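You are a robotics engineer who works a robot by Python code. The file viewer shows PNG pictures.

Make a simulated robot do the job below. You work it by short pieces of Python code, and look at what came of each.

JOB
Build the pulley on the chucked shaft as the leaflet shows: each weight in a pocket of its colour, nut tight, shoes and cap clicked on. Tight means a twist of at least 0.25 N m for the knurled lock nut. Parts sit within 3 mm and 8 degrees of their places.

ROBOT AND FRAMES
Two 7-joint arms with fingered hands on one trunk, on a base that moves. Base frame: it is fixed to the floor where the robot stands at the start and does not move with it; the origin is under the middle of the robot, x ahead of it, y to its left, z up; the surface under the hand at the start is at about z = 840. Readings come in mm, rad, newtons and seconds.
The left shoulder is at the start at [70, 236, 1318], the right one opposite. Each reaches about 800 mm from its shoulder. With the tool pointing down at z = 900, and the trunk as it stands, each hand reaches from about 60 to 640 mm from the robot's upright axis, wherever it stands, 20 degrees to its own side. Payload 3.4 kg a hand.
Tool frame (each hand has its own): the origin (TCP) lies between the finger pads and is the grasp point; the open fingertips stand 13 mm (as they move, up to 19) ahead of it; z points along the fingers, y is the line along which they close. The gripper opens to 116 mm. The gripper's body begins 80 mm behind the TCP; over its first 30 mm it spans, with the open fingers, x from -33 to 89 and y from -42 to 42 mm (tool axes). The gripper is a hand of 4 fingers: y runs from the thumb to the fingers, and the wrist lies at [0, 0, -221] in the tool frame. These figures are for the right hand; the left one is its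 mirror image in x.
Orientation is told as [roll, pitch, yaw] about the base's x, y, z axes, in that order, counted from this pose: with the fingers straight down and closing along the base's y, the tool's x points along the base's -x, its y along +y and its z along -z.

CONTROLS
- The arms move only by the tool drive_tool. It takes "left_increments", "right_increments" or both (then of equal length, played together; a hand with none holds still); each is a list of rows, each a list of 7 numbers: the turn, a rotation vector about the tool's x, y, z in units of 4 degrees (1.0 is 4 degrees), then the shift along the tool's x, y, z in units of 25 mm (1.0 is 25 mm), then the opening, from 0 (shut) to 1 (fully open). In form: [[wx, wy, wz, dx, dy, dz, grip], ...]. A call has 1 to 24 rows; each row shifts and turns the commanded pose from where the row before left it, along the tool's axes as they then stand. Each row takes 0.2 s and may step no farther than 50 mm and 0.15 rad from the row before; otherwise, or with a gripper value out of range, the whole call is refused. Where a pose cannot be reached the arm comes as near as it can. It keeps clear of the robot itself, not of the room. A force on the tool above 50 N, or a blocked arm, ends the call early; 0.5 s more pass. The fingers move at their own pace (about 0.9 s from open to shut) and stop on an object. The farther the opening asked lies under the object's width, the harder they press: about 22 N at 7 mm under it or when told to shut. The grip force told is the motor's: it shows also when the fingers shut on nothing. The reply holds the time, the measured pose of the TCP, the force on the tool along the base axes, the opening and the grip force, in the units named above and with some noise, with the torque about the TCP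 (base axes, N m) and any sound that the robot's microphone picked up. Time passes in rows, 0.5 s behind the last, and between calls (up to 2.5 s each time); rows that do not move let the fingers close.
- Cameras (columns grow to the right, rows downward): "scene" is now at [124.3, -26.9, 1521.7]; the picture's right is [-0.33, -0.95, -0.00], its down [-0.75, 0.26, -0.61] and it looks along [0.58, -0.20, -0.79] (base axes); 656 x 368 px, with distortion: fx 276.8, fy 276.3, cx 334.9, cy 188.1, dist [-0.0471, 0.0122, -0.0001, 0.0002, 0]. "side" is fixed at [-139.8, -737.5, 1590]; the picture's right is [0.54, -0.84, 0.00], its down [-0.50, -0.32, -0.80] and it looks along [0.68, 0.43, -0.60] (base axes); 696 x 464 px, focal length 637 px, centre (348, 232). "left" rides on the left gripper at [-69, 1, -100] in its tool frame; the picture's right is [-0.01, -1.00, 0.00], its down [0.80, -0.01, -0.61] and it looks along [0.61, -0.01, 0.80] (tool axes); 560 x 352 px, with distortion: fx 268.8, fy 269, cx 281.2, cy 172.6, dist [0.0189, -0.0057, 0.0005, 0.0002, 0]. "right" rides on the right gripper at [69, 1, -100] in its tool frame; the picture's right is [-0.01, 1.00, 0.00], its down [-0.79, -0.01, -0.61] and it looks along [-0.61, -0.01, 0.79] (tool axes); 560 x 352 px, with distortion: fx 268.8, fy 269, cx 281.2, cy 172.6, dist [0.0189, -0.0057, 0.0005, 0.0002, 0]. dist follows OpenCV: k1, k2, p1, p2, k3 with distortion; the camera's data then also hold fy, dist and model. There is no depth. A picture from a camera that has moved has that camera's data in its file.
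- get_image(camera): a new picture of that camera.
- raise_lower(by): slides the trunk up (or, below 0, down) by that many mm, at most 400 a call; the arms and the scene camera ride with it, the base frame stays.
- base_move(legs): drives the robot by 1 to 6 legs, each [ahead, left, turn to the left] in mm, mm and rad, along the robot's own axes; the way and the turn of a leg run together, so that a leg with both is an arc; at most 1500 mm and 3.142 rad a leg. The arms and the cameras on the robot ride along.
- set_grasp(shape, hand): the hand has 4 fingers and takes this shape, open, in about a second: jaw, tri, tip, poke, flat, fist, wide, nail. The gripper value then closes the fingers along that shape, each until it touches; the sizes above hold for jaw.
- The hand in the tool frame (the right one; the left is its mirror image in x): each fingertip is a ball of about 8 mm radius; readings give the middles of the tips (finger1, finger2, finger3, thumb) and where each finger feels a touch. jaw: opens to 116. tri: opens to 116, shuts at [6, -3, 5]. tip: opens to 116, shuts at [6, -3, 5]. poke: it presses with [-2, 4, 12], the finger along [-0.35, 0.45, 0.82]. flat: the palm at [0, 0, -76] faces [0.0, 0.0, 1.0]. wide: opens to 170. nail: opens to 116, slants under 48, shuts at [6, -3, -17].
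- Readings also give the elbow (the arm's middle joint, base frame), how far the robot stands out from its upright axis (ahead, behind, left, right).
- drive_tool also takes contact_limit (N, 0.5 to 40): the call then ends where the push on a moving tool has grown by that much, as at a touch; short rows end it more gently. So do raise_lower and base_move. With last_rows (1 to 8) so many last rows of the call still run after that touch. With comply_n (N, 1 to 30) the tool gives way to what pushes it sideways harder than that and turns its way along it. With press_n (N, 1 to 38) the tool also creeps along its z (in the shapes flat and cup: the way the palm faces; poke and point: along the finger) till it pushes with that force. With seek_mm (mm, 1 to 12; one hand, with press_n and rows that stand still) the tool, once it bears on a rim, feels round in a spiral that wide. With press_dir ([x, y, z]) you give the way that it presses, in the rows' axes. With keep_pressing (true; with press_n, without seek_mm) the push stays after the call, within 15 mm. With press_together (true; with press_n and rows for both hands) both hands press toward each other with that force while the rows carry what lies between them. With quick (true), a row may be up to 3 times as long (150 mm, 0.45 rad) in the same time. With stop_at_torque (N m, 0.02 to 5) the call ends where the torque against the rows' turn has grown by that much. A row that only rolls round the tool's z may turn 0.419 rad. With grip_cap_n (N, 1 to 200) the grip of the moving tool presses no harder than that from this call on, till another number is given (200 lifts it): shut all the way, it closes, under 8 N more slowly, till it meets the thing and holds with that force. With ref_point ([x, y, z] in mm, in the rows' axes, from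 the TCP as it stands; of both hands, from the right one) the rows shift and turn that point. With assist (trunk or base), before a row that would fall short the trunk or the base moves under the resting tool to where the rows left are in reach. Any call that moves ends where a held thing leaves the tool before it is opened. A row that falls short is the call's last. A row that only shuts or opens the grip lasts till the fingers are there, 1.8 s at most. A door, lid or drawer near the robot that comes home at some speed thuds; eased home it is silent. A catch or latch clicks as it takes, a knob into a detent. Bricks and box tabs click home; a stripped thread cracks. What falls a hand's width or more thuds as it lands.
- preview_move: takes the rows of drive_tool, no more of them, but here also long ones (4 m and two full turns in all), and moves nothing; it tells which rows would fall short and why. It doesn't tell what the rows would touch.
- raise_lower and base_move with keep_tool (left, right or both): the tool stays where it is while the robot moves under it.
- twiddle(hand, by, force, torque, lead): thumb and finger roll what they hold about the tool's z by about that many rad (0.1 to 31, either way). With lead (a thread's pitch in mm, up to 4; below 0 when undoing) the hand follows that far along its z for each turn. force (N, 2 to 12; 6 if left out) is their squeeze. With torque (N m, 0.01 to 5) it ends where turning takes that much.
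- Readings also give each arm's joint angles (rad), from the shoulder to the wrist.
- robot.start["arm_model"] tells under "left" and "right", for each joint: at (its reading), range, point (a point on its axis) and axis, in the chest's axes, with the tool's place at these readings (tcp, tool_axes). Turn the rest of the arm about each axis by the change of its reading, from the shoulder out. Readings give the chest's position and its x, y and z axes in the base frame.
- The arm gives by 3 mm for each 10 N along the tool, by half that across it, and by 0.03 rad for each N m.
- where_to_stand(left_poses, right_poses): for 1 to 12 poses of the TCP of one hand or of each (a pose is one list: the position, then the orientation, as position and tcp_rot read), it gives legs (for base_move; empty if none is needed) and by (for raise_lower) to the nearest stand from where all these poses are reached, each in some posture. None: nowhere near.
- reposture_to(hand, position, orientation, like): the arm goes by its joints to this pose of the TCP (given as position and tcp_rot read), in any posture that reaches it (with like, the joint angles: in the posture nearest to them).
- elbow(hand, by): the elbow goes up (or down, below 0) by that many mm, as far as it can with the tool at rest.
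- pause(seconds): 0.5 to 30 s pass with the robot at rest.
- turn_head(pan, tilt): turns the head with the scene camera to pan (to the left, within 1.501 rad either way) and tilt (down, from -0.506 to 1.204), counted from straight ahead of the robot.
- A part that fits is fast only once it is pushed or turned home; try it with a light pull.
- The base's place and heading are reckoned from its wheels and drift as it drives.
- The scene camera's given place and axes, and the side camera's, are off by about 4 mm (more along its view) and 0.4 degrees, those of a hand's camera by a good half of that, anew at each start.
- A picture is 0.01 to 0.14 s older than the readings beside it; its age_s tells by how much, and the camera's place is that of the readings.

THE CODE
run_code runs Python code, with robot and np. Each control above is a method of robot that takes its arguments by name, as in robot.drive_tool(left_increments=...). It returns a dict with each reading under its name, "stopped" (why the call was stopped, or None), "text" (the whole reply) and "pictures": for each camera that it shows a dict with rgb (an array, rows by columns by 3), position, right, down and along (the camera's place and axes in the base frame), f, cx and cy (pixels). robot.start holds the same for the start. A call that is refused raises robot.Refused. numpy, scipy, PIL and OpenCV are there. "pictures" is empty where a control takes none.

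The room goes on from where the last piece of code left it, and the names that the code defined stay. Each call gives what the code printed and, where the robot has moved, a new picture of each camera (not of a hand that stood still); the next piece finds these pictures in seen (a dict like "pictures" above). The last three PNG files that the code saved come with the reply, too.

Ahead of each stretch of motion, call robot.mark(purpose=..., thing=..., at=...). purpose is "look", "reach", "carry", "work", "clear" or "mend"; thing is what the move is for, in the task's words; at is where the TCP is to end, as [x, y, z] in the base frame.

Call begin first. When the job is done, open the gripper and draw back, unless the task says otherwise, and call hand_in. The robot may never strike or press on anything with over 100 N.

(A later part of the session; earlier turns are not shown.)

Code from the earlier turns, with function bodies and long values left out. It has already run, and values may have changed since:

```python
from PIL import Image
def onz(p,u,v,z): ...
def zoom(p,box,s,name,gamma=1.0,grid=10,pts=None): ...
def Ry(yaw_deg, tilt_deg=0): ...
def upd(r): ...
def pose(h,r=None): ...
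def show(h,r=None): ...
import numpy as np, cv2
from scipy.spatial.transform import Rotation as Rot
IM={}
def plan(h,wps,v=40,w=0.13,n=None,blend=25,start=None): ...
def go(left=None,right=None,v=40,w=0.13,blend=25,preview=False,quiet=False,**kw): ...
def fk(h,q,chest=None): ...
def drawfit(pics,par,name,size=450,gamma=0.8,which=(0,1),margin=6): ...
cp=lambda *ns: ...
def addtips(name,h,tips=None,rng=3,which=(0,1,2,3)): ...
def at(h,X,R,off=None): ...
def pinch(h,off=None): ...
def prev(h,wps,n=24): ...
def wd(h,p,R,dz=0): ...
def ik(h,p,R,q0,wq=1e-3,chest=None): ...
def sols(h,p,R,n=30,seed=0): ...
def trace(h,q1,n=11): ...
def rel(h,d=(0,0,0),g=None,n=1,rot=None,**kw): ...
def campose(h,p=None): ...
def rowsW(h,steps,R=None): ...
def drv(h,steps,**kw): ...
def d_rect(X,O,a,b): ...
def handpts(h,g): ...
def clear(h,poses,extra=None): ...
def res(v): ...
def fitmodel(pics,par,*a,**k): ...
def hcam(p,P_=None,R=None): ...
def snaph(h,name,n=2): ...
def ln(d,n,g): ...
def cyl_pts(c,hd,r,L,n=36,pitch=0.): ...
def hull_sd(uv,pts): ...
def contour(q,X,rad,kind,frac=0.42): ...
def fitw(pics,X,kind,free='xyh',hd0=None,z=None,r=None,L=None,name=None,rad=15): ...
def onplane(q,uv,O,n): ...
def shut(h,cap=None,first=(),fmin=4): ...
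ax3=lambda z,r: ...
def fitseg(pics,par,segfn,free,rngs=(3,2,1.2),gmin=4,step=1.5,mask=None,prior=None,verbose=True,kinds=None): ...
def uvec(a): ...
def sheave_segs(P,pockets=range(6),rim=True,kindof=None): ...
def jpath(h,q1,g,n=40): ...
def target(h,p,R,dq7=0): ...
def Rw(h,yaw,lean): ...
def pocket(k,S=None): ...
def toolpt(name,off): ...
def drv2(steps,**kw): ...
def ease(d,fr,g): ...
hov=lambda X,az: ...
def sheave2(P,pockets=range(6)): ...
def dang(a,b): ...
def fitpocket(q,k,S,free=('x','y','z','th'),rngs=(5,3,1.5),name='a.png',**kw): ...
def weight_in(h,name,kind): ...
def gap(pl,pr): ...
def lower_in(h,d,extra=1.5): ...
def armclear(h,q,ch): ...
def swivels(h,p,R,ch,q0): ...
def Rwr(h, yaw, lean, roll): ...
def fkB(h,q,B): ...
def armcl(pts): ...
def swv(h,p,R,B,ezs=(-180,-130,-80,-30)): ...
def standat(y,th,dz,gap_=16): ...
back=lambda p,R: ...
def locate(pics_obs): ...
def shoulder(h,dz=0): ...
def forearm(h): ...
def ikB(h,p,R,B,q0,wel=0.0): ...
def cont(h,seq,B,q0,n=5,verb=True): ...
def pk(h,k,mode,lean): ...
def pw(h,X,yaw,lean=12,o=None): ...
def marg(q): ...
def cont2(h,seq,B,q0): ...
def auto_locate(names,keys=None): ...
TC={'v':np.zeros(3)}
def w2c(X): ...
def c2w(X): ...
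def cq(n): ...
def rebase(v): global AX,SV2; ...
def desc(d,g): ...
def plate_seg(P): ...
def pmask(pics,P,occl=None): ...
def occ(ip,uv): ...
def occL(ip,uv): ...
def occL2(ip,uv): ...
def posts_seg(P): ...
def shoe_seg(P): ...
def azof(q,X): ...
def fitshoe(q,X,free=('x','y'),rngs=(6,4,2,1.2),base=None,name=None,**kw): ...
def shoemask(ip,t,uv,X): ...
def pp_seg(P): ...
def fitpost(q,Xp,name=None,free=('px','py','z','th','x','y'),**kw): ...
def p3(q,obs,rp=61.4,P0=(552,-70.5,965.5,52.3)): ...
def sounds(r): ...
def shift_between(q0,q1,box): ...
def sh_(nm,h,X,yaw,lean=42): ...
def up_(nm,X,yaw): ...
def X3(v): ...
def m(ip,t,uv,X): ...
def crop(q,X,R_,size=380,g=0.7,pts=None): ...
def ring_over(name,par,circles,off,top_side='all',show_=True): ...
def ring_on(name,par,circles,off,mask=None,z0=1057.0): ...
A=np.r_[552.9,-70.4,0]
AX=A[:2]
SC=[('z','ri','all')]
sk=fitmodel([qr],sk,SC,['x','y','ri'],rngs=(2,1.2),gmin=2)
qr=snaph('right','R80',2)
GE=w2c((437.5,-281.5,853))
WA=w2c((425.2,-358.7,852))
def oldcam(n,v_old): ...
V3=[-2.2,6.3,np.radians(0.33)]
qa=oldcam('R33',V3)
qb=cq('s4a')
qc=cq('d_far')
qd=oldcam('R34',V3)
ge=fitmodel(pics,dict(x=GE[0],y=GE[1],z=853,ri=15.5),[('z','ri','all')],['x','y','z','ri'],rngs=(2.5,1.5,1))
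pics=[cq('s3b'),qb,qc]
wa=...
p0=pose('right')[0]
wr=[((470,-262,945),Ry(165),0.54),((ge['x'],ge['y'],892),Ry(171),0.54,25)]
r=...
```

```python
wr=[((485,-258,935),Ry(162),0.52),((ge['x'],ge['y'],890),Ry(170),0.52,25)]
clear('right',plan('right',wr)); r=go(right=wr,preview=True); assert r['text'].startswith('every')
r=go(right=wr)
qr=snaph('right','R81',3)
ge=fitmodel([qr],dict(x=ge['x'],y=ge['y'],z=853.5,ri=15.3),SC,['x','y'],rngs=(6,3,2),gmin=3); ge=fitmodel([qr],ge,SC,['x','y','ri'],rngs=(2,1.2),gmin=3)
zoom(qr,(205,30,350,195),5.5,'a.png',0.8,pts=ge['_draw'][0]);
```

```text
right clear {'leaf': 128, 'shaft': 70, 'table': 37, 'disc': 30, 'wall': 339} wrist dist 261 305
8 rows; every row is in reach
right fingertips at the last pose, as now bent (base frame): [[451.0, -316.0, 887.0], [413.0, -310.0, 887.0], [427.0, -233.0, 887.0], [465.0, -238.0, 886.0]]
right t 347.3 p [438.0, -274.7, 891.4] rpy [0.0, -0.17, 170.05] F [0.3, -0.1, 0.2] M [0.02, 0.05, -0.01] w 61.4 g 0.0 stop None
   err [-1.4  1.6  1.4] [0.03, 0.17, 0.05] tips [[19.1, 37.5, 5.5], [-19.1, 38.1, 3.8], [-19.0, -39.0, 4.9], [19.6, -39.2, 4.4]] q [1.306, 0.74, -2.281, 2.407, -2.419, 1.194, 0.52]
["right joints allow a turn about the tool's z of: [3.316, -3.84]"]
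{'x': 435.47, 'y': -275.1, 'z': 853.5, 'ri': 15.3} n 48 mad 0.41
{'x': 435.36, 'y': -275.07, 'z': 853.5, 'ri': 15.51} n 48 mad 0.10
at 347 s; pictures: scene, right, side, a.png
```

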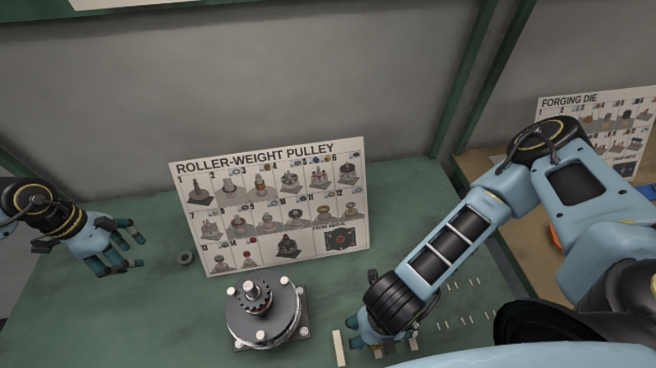

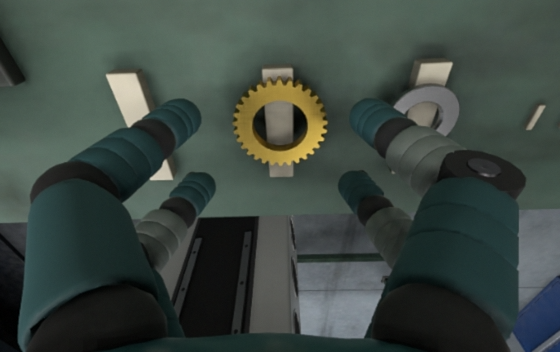

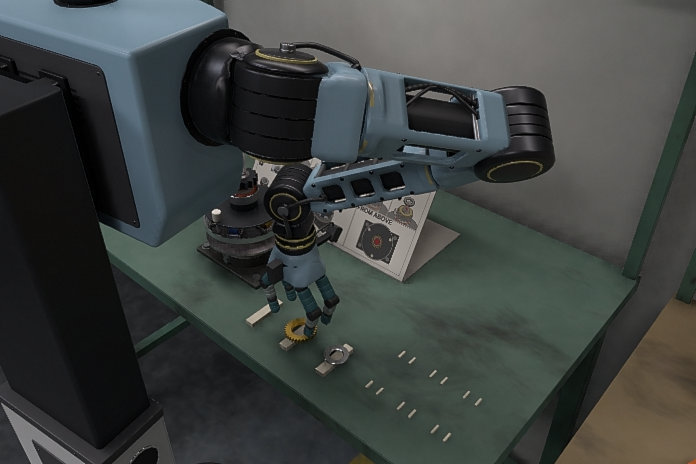

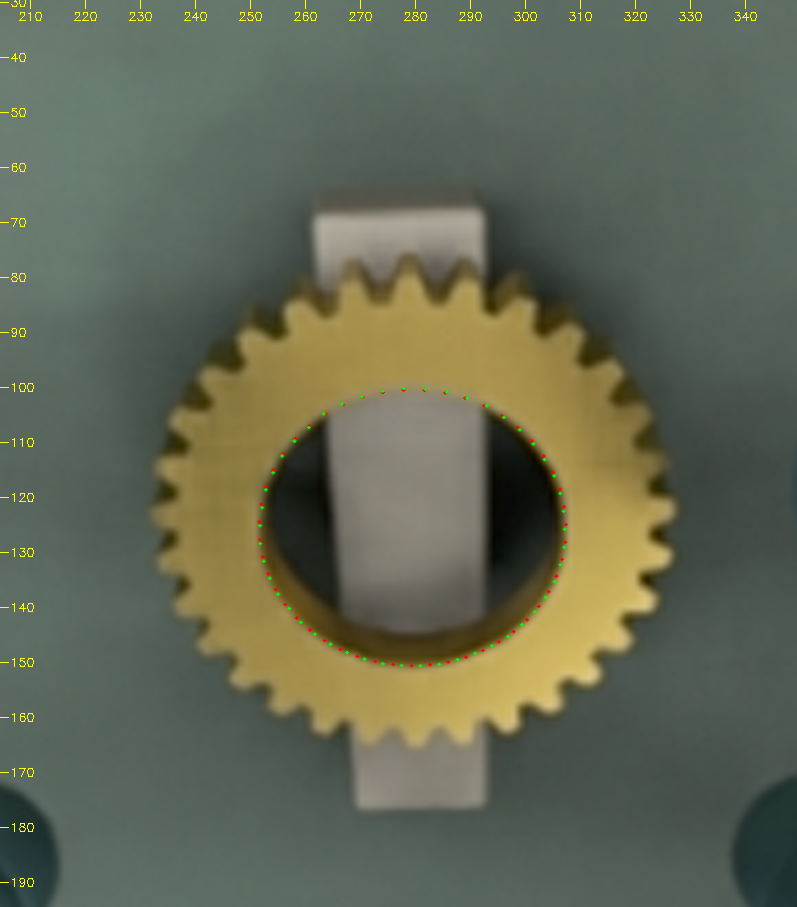

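```python
d=np.array([ge['x'],ge['y'],854.8])-toolpt('R81',(0,0,0)); print(d)
r=drv('right',desc(d,0.52))
qr=snaph('right','R82',2); s=fitmodel([qr],ge,SC,['x','y','z'],rngs=(6,3,1.2),gmin=2); P_,R_t=IM['R82']['tool']; o=(np.array([s['x'],s['y'],s['z']])-P_)@R_t; print('in tool',o)
if np.abs(o[:2]).max()<3.0 and -0.5<o[2]<2.6:
    r=shut('right',cap=15,first=[((0,0,0),0.42)],fmin=10)
    qr=snaph('right','R83',2); c=toolpt('R83',(0,0,o[2])); s=fitmodel([qr],dict(s,x=c[0],y=c[1],z=c[2]),SC,['x','y','z'],rngs=(4,2,1.2),gmin=2); P_,R_t=IM['R83']['tool']; OFF=(np.array([s['x'],s['y'],s['z']])-P_)@R_t; print('in tool',OFF)
zoom(qr,(190,80,365,225),5.5,'a.png',0.7,pts=s['_draw'][0]);
```

```text
[ -3.1  -1.1 -36.1]
right t 348.6 p [435.2, -277.3, 855.2] rpy [0.11, -0.17, 170.05] F [-0.4, -0.7, -0.4] M [0.03, -0.01, 0.01] w 61.4 g 0.1 stop None
   tips [[19.1, 37.5, 5.5], [-19.1, 38.1, 3.8], [-19.0, -39.0, 4.9], [19.6, -39.2, 4.4]] [] None
{'x': 436.64, 'y': -275.97, 'z': 852.89, 'ri': 15.51} n 48 mad 0.07
in tool [-0.1 -0.6  1.8]
right t 350.2 p [435.1, -277.3, 854.9] rpy [0.0, -0.17, 170.05] F [-0.2, 0.2, -1.1] M [-0.01, -0.01, -0.01] w 36.1 g 10.5 stop None
   tips [[19.2, 24.7, 4.9], [-19.1, 23.5, 4.4], [-19.1, -25.0, 3.2], [19.3, -24.5, 4.2]] [] [[15.6, 22.0, 4.2], [-14.9, 19.1, 4.1], [-14.2, -21.8, 3.7], [16.2, -21.0, 3.5]]
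{'x': 436.87, 'y': -276.12, 'z': 853.49, 'ri': 15.51} n 48 mad 0.09
in tool [ 0.2 -0.5  1. ]
at 350 s; pictures: scene, right, side, a.png
```

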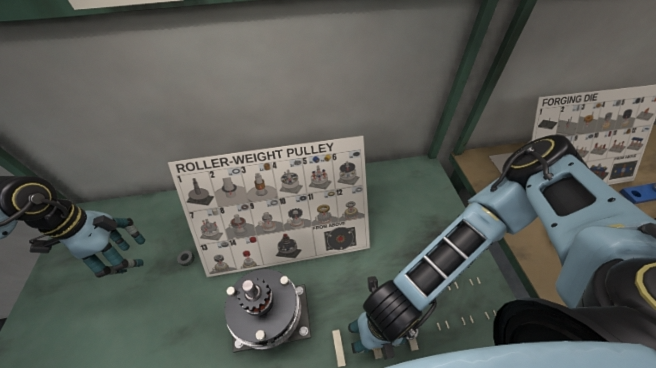

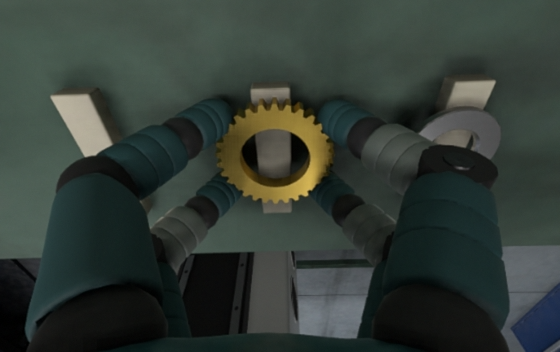

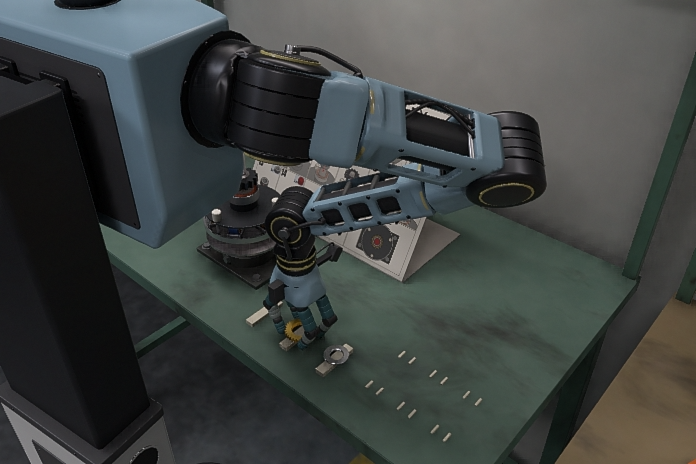

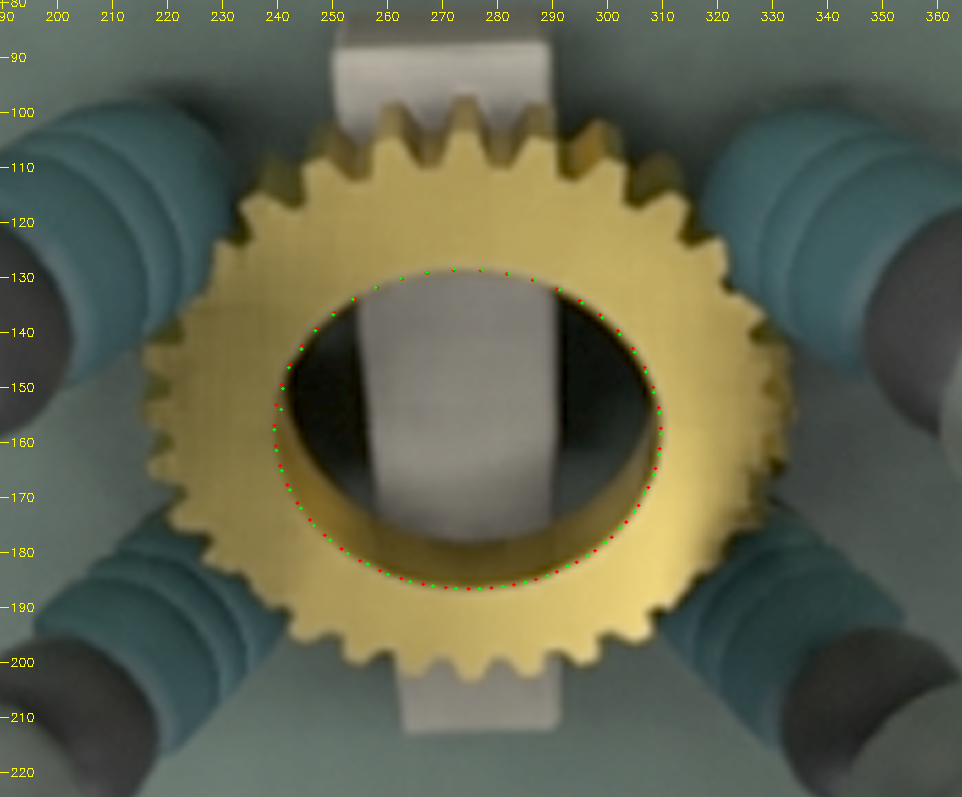

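```python
p0=pose('right')[0]
wr=[(p0+[2,2,35],None,None,22),((490,-255,940),Ry(160),None),((555,-195,1055),Ry(138),None),(A+[5,-60,1079],Ry(130),None),(A+[0,0,1075],Ry(130),None,25)]
pl=plan('right',wr); clear('right',[(p,R,0.31) for p,R,g in pl]); print([(round(np.linalg.norm(p[:2]-AX)),round(p[2]-14)) for p,R,g in pl][-8:])
r=go(right=wr,preview=True); assert r['text'].startswith('every')
robot.mark(purpose='carry',thing='yellow gear',at=(A+[0,0,1024]).round().tolist())
r=go(right=wr)
qr=snaph('right','R84',3); d,b,t=ring_over('R84',ge,SC,OFF,'far'); d-=uvec(130)*0.6
assert np.linalg.norm(d)<4.5
z0=pose('right')[0][2]
r=drv('right',[(d+[0,0,-4],0)]+ease((0,0,-(z0-4-1035)),[2,2,1],0))
qr=snaph('right','R85',3); d,b,t=ring_on('R85',ge,SC,OFF)
```

```text
right clear {'leaf': 153, 'shaft': 6, 'table': 13, 'disc': 48, 'wall': 341} wrist dist 261 387
[(157, 984), (139, 1014), (118, 1041), (84, 1056), (55, 1063), (28, 1063), (8, 1062), (0, 1061)]
13 rows; every row is in reach
right fingertips at the last pose, as now bent (base frame): [[546.0, -99.0, 1071.0], [524.0, -69.0, 1071.0], [560.0, -38.0, 1071.0], [585.0, -67.0, 1071.0]]
right t 353.3 p [552.3, -70.4, 1074.4] rpy [0.11, 0.0, 129.83] F [-0.7, -0.4, 0.5] M [0.02, -0.01, 0.03] w 35.9 g 14.7 stop None
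   err [-0.6  0.  -0.6] [-0.07, 0.09, -0.17] tips [[19.4, 23.9, 3.7], [-18.2, 22.6, 3.8], [-19.7, -24.3, 4.0], [18.9, -24.8, 4.2]] q [1.543, 0.117, -1.616, 1.887, -1.614, 1.534, 1.08]
["right joints allow a turn about the tool's z of: [1.92, -4.014]"]
{'x': 552.55, 'y': -70.26, 'z': 1073.54, 'ri': 15.51} n 49 mad 0.05
{'x': 551.41, 'y': -70.11, 'z': 1057.3, 'r': 8.5} n 24 mad 0.22
in tool [ 0.3 -0.6  1.1]
offset [-1.1  0.1  0. ]
right t 354.6 p [551.7, -68.9, 1035.5] rpy [0.0, -0.06, 129.95] F [-0.3, -0.3, -1.4] M [-0.03, 0.03, 0.02] w 35.9 g 15.2 stop None
   tips [[19.4, 23.9, 3.7], [-18.2, 22.6, 3.8], [-19.7, -24.3, 4.0], [18.9, -24.8, 4.2]] [] [[14.9, 20.5, 3.9], [-15.3, 18.0, 4.6], [-15.4, -21.7, 3.4], [16.2, -20.4, 3.9]]
{'x': 552.63, 'y': -70.16, 'z': 1058.03, 'r': 8.5} n 49 mad 0.09
{'x': 553.27, 'y': -68.62, 'z': 1034.27, 'ri': 15.51} n 29 mad 0.08
in tool [ 0.1 -0.6  1.3]
offset [-0.6 -1.5  0. ]
at 355 s; pictures: scene, right, side, a.png
```

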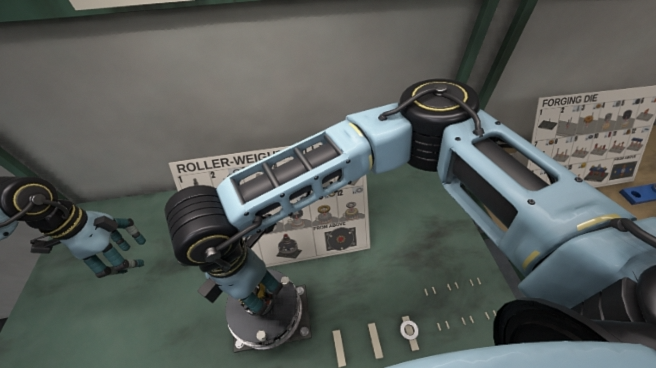

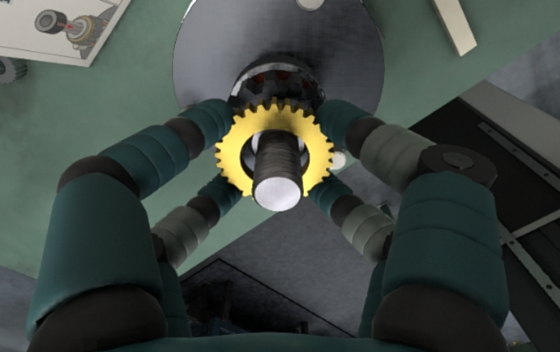

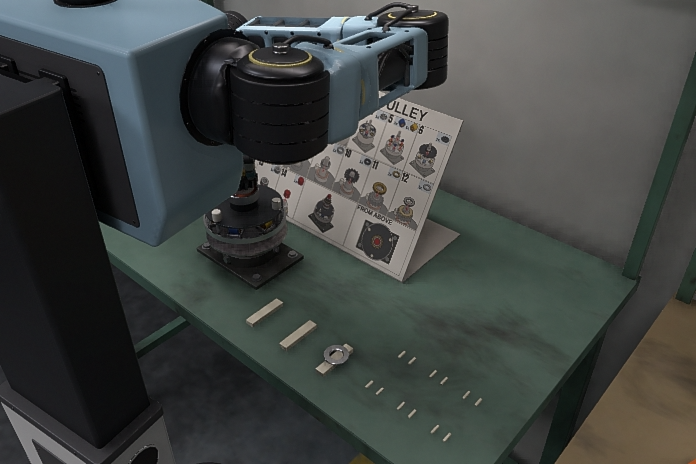

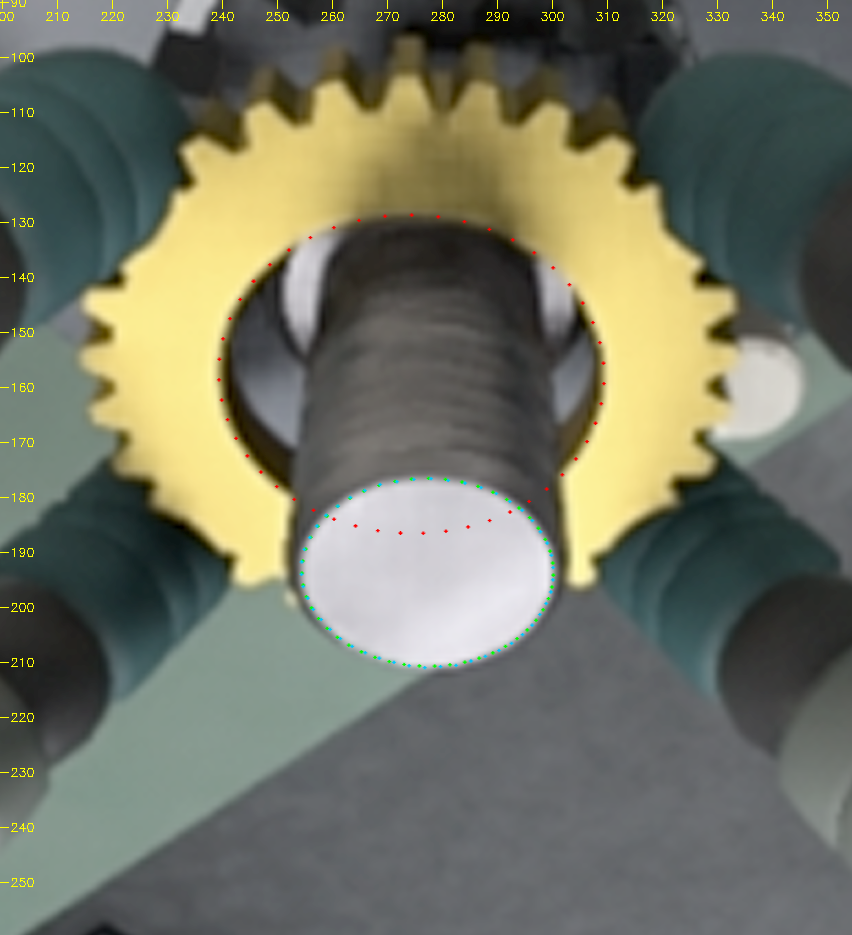

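```python
r=drv('right',[((-0.7,-1.3,-1.5),0)]+ln((0,0,-13),5,0),contact_limit=3.5); sounds(r)
qr=snaph('right','R86',2); d,b,t=ring_on('R86',ge,SC,OFF)
```

```text
right t 356.3 p [551.2, -69.3, 1029.0] rpy [-0.11, 0.0, 129.89] F [0.0, 0.5, -0.3] M [0.0, 0.01, -0.03] w 35.9 g 14.9 stop stopped in row 6 (right hand): the force on the tool changed by as much as was asked; the commanded pose now lies on the row's line, as far along as the tool got
   tips [[19.4, 23.9, 3.7], [-18.2, 22.6, 3.8], [-19.7, -24.3, 4.0], [18.9, -24.8, 4.2]] [] [[15.1, 20.8, 3.8], [-14.4, 19.4, 3.7], [-15.0, -19.8, 4.4], [16.6, -21.1, 3.9]]
[] {}
{'x': 552.7, 'y': -69.66, 'z': 1058.12, 'r': 8.5} n 49 mad 0.07
{'x': 552.06, 'y': -68.66, 'z': 1027.38, 'ri': 15.51} n 31 mad 0.11
in tool [ 0.1 -0.5  1.3]
offset [ 0.6 -1.   0. ]
at 356 s; pictures: scene, right, side, a.png
```

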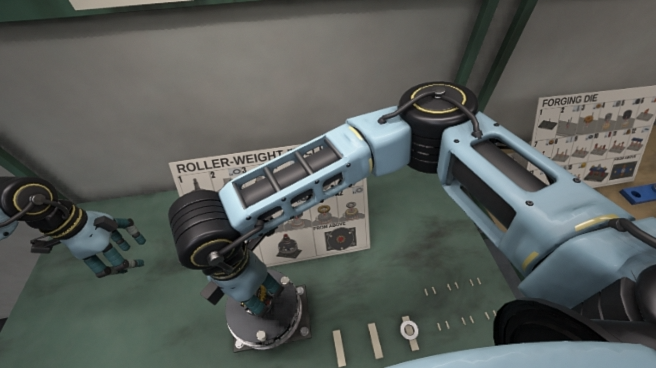

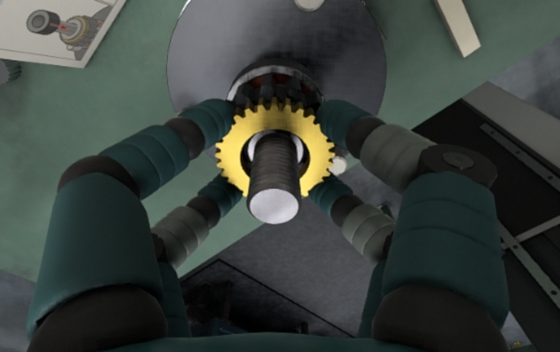

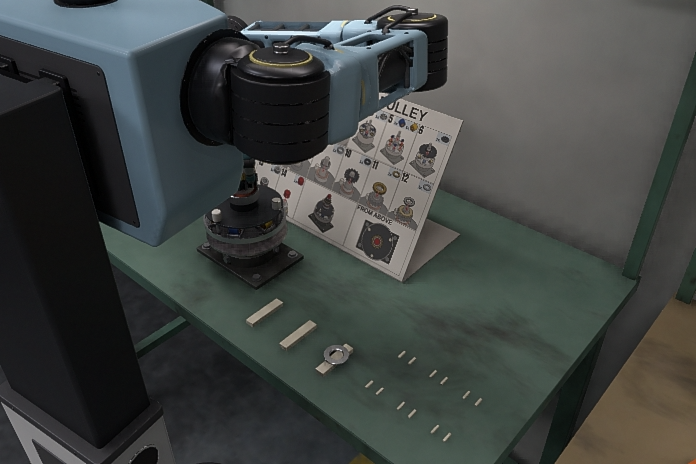

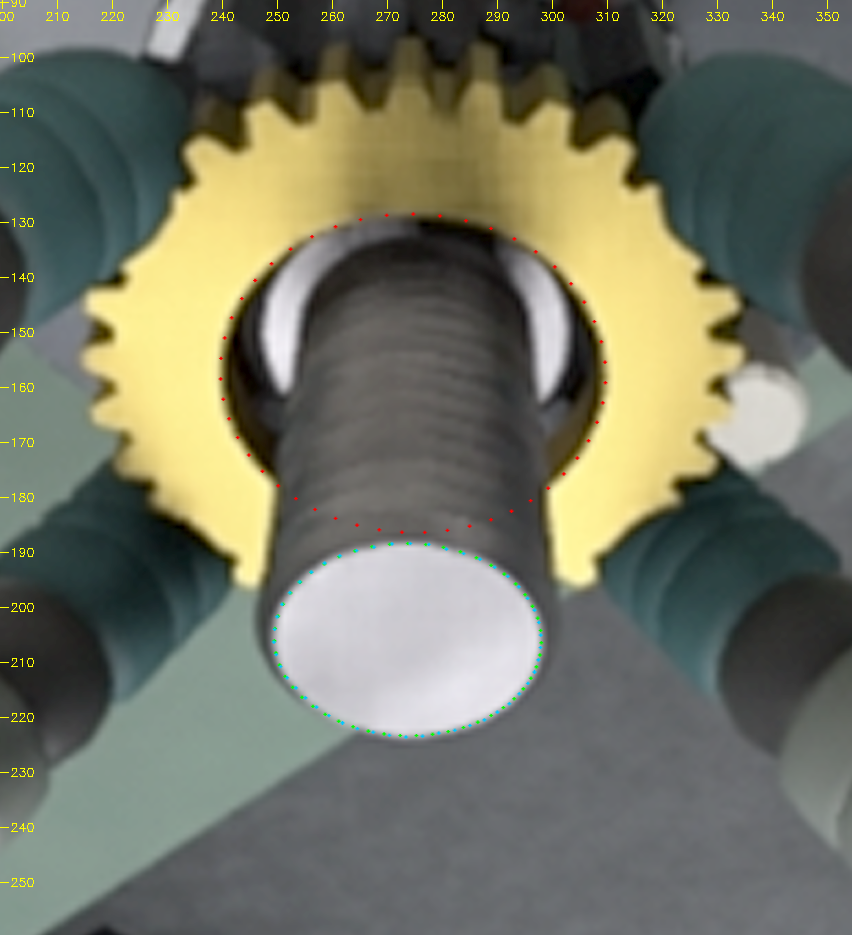

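```python
robot.mark(purpose='clear',thing='yellow gear',at=(pose('right')[0]+[0,0,12]).round().tolist())
r=drv('right',[((0.4,-0.7,0),0),((0,0,0),0),((0,0,0),0.5),((0,0,4),0.5),((0,0,8),0.5)]); sounds(r)
qr=snaph('right','R87',3)
g2=fitmodel([qr],dict(ge,x=AX[0],y=AX[1],z=1021.5,tx=0,ty=0),SC,['x','y','z'],rngs=(4,2,1.2),mask=lambda ip,uv:abs(uv[0]-276)<27 and uv[1]>140)
t=fitmodel([qr],dict(x=AX[0],y=AX[1],z=1057.5,r=8.5),[('z','r','all')],['x','y','z'],rngs=(7,4,2,1.2))
zoom(qr,(200,70,355,220),6,'a.png',0.7,pts=g2['_draw'][0]);
```

```text
right t 358.8 p [554.1, -72.9, 1040.4] rpy [0.0, 0.0, 129.77] F [-0.3, 0.0, 0.2] M [0.04, 0.0, 0.0] w 57.8 g 0.0 stop None
   tips [[19.3, 37.0, 3.6], [-18.9, 36.9, 3.7], [-19.4, -36.5, 4.1], [19.4, -37.2, 5.2]] [] None
[] {}
{'x': 553.88, 'y': -70.27, 'z': 1021.22, 'ri': 15.51, 'tx': 0.0, 'ty': 0.0} n 31 mad 0.05
{'x': 554.55, 'y': -71.14, 'z': 1058.32, 'r': 8.5} n 48 mad 0.07
at 359 s; pictures: scene, right, side, a.png
```

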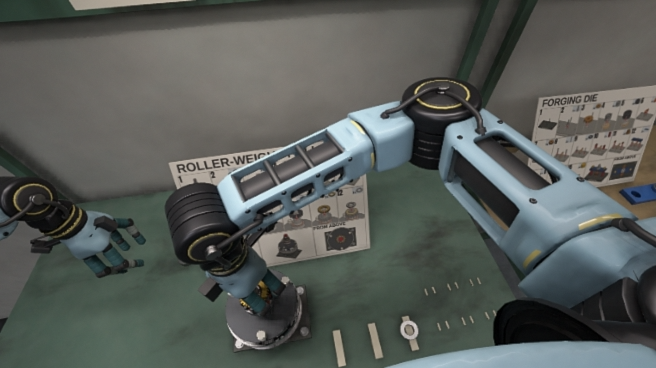

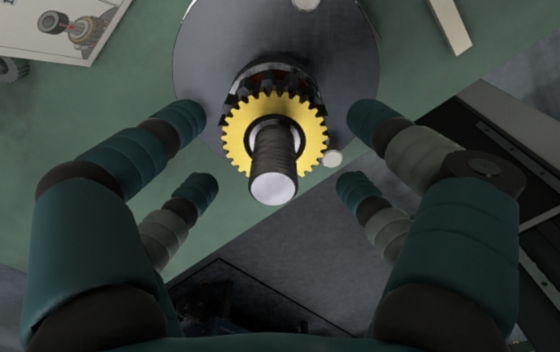

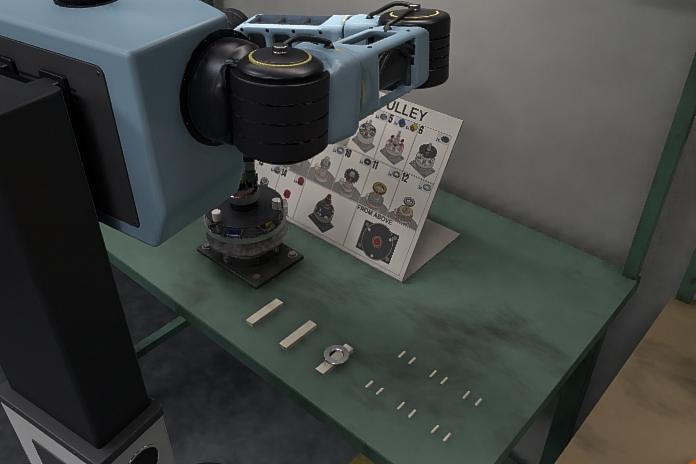

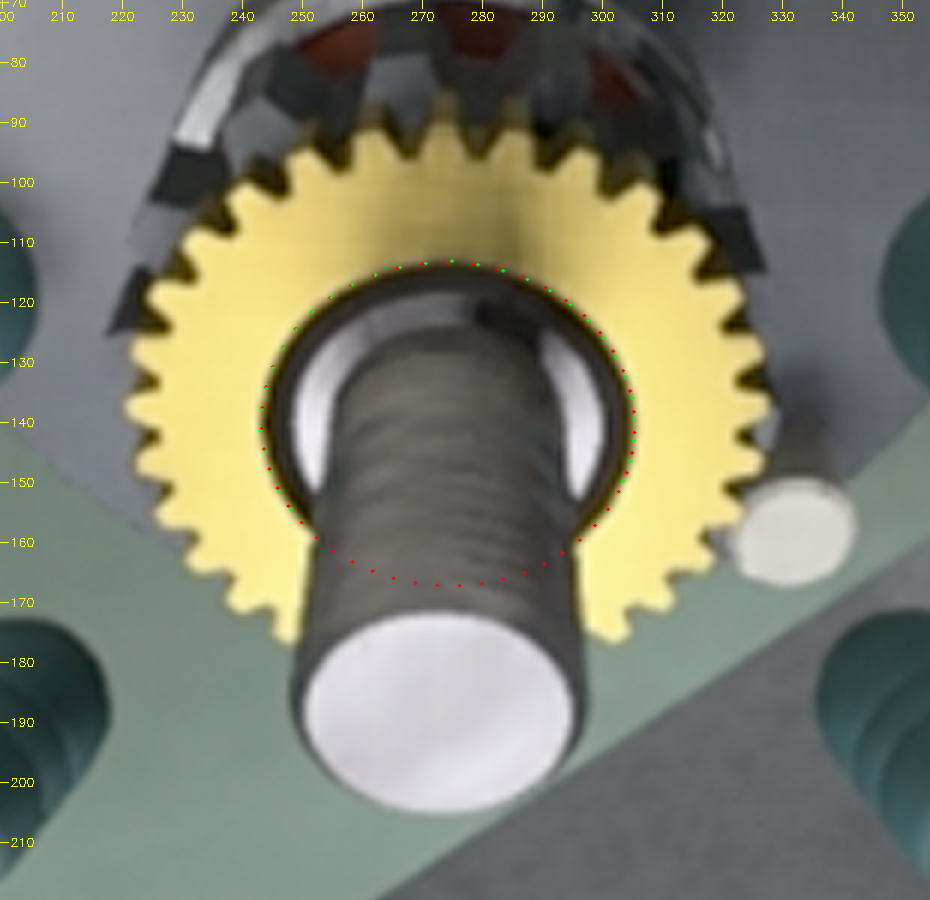

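```python
q=hcam(IM['L54']); NU=w2c((766,105.5,856))
nu=fitmodel([q],dict(x=NU[0],y=NU[1],z=856,ri=9.5),SC,['x','y'],rngs=(4,2),mask=lambda ip,uv:uv[0]>331); print(NU)
p0=pose('right')[0]
wr=[(p0+uvec(310)*60+[0,0,0],None,0.5),((560,-235,1000),Ry(112),0.42),((490,-325,915),Ry(90),0.40),((425,-353,885),Ry(80),0.40,25)]
wl=[((755,130,930),Ry(90),0.40),((nu['x'],nu['y'],892),Ry(90),0.40,25)]
N=len(plan('right',wr)); clear('right',plan('right',wr)); clear('left',plan('left',wl)+[(np.array([nu['x'],nu['y'],855]),Ry(90),0.4)]); r=go(left=wl,right=wr,preview=True); assert r['text'].startswith('every')
robot.mark(purpose='reach',thing='steel washer (right), lock nut (left)',at=[425,-353,854])
r=go(left=wl,right=wr)
qr=snaph('right','R88',3); ql=snaph('left','L56',3)
WC=[('z','ri','all'),('z','ro','all')]
wa=fitmodel([qr],dict(x=424.5,y=-353,z=851,ri=10.7,ro=19.7),WC,['x','y'],rngs=(7,4,2),gmin=3); wa=fitmodel([qr],wa,WC,['x','y','ri','ro'],rngs=(2,1.2),gmin=3)
zoom(qr,(205,50,350,195),5.5,'a.png',0.8,pts=wa['_draw'][0]); zoom(ql,(225,60,345,180),7,'b.png',0.7);
```

```text
{'x': 763.18, 'y': 115.19, 'z': 856.0, 'ri': 9.5} n 48 mad 0.44
[763.3 113.5 856. ]
right clear {'leaf': 114, 'shaft': 19, 'table': 32, 'disc': 36, 'wall': 324} wrist dist 243 385
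left clear {'leaf': 23, 'shaft': 206, 'table': 2, 'disc': 148, 'wall': 204} wrist dist 454 515
13 rows; every row is in reach
left fingertips at the last pose, as now bent (base frame): [[737.0, 134.0, 887.0], [736.0, 96.0, 887.0], [790.0, 96.0, 887.0], [789.0, 134.0, 887.0]]
right fingertips at the last pose, as now bent (base frame): [[385.0, -364.0, 880.0], [391.0, -326.0, 880.0], [464.0, -339.0, 880.0], [458.0, -376.0, 879.0]]
left t 362.6 p [764.0, 114.4, 892.9] rpy [0.06, 0.11, 90.24] F [0.4, 0.6, 0.1] M [0.02, 0.02, 0.0] w 44.6 g 0.1 stop None
   err [ 0.8 -0.8  0.9] [-0.11, 0.06, 0.24] tips [[-18.9, 30.5, 4.9], [19.2, 31.2, 4.7], [19.6, -31.2, 3.9], [-19.3, -30.0, 5.8]] q [1.204, 0.7, -1.649, 1.279, -1.761, 1.19, 0.627]
right t 362.6 p [425.2, -352.1, 884.3] rpy [-0.17, -0.17, 80.27] F [0.3, -0.6, 0.8] M [0.01, -0.01, -0.03] w 47.3 g 0.1 stop None
   err [ 0.2  0.9 -0.7] [0.14, -0.2, 0.27] tips [[19.0, 30.9, 4.8], [-18.2, 31.6, 5.6], [-19.0, -31.9, 4.3], [18.4, -32.4, 5.0]] q [1.063, 1.227, -2.15, 2.489, -2.601, 1.164, 1.723]
["left joints allow a turn about the tool's z of: [3.491, -2.443]", "right joints allow a turn about the tool's z of: [1.396, -4.887]"]
{'x': 425.74, 'y': -353.18, 'z': 851.0, 'ri': 10.7, 'ro': 19.7} n 96 mad 0.91
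{'x': 425.69, 'y': -353.2, 'z': 851.0, 'ri': 11.53, 'ro': 19.63} n 96 mad 0.09
at 363 s; pictures: scene, right, left, side, a.png, b.png
```

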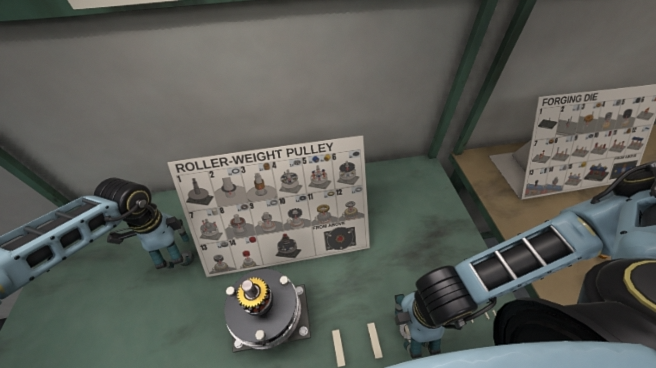

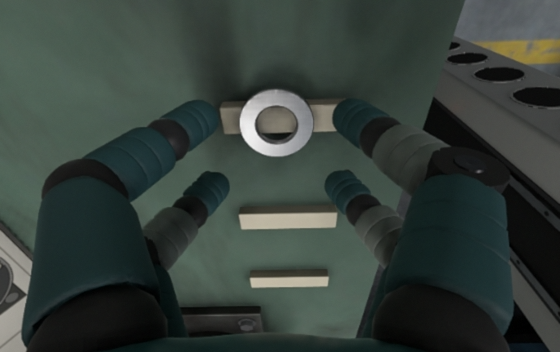

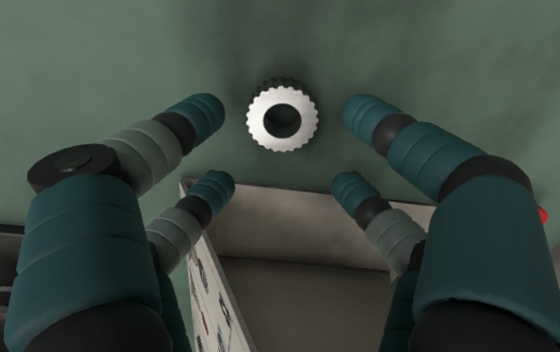

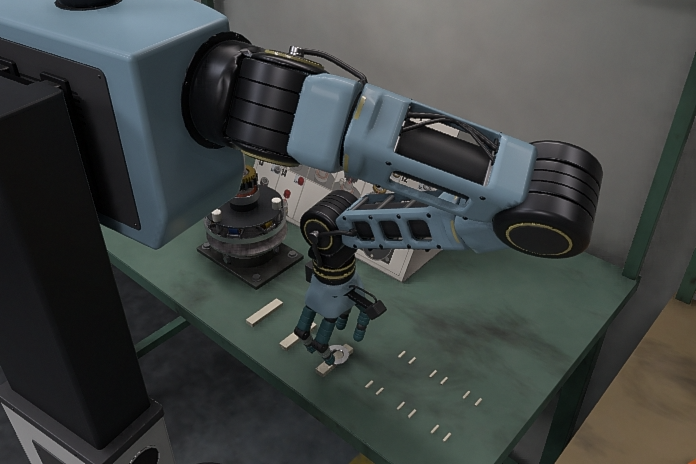

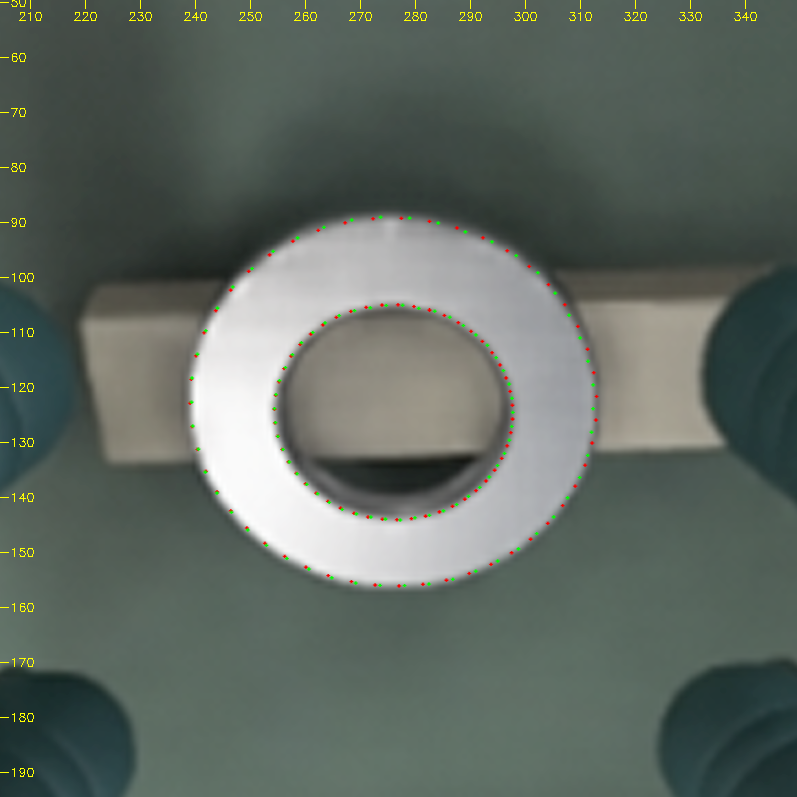

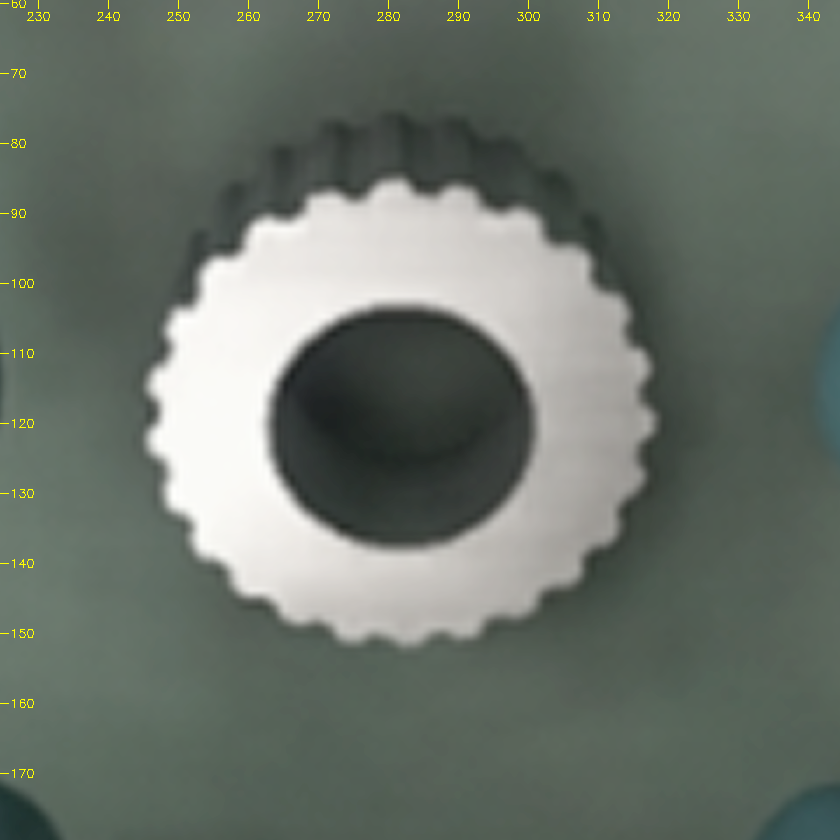

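```python
for uv in((228,105.8),(228,133.3),(325,104.3),(325,131.3)):
    X=onz(qr,*uv,848); print(round((X-[wa['x'],wa['y'],0])@uvec(80),1),end=' ')
NC=[('z','ri','all')]
nu=fitmodel([ql],dict(x=763.2,y=114,z=855,ri=10.3),NC,['x','y'],rngs=(5,3,2)); nu=fitmodel([ql],nu,NC,['x','y','ri'],rngs=(2,1.2))
dr=np.array([wa['x'],wa['y'],854.2])-toolpt('R88',(0,0,0)); dl=np.array([nu['x'],nu['y'],854.8])-toolpt('L56',(0,0,0)); print(dl,dr)
r=drv2({'left':desc(dl,0.40),'right':desc(dr,0.40)})
qr=snaph('right','R89',3); ql=snaph('left','L57',3)
s=fitmodel([qr],wa,WC,['x','y','z'],rngs=(5,3,1.2),gmin=2); P_,R_t=IM['R89']['tool']; o=(np.array([s['x'],s['y'],s['z']])-P_)@R_t; print('washer in tool',o)
n2=fitmodel([ql],nu,NC,['x','y','z'],rngs=(5,3,1.2),gmin=2); P_,R_t=IM['L57']['tool']; on=(np.array([n2['x'],n2['y'],n2['z']])-P_)@R_t; print('nut in tool',on)
zoom(qr,(190,80,365,225),5.5,'a.png',0.7,pts=s['_draw'][0]); zoom(ql,(200,80,375,225),5.5,'b.png',0.7,pts=n2['_draw'][0]);
```

```text
-9.8 6.3 -10.4 5.3 {'x': 763.46, 'y': 113.54, 'z': 855.0, 'ri': 10.3} n 48 mad 0.29
{'x': 763.45, 'y': 113.6, 'z': 855.0, 'ri': 10.13} n 48 mad 0.05
[ -0.6  -0.9 -38.3] [  0.1  -1.1 -28.8]
left t 363.9 p [762.4, 112.9, 853.6] rpy [0.17, 0.11, 90.24] F [0.6, 0.4, 0.4] M [0.0, -0.01, 0.01] w 44.6 g 0.1 stop None
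   tips [[-18.9, 30.5, 4.9], [19.2, 31.2, 4.7], [19.6, -31.2, 3.9], [-19.3, -30.0, 5.8]] None
right t 363.9 p [424.0, -351.2, 854.5] rpy [-0.17, -0.17, 80.27] F [0.2, -0.6, -0.5] M [-0.02, 0.05, -0.01] w 47.3 g 0.0 stop None
   tips [[19.0, 30.9, 4.8], [-18.2, 31.6, 5.6], [-19.0, -31.9, 4.3], [18.4, -32.4, 5.0]] [[10.6, 32.2, 6.7], None, None, None]
{'x': 425.45, 'y': -352.87, 'z': 850.69, 'ri': 11.53, 'ro': 19.63} n 96 mad 0.08
washer in tool [ 1.2 -0.7  3.8]
{'x': 763.25, 'y': 113.29, 'z': 854.58, 'ri': 10.13} n 48 mad 0.05
nut in tool [-0.3 -0.1 -0.9]
at 364 s; pictures: scene, right, left, side, a.png, b.png
```

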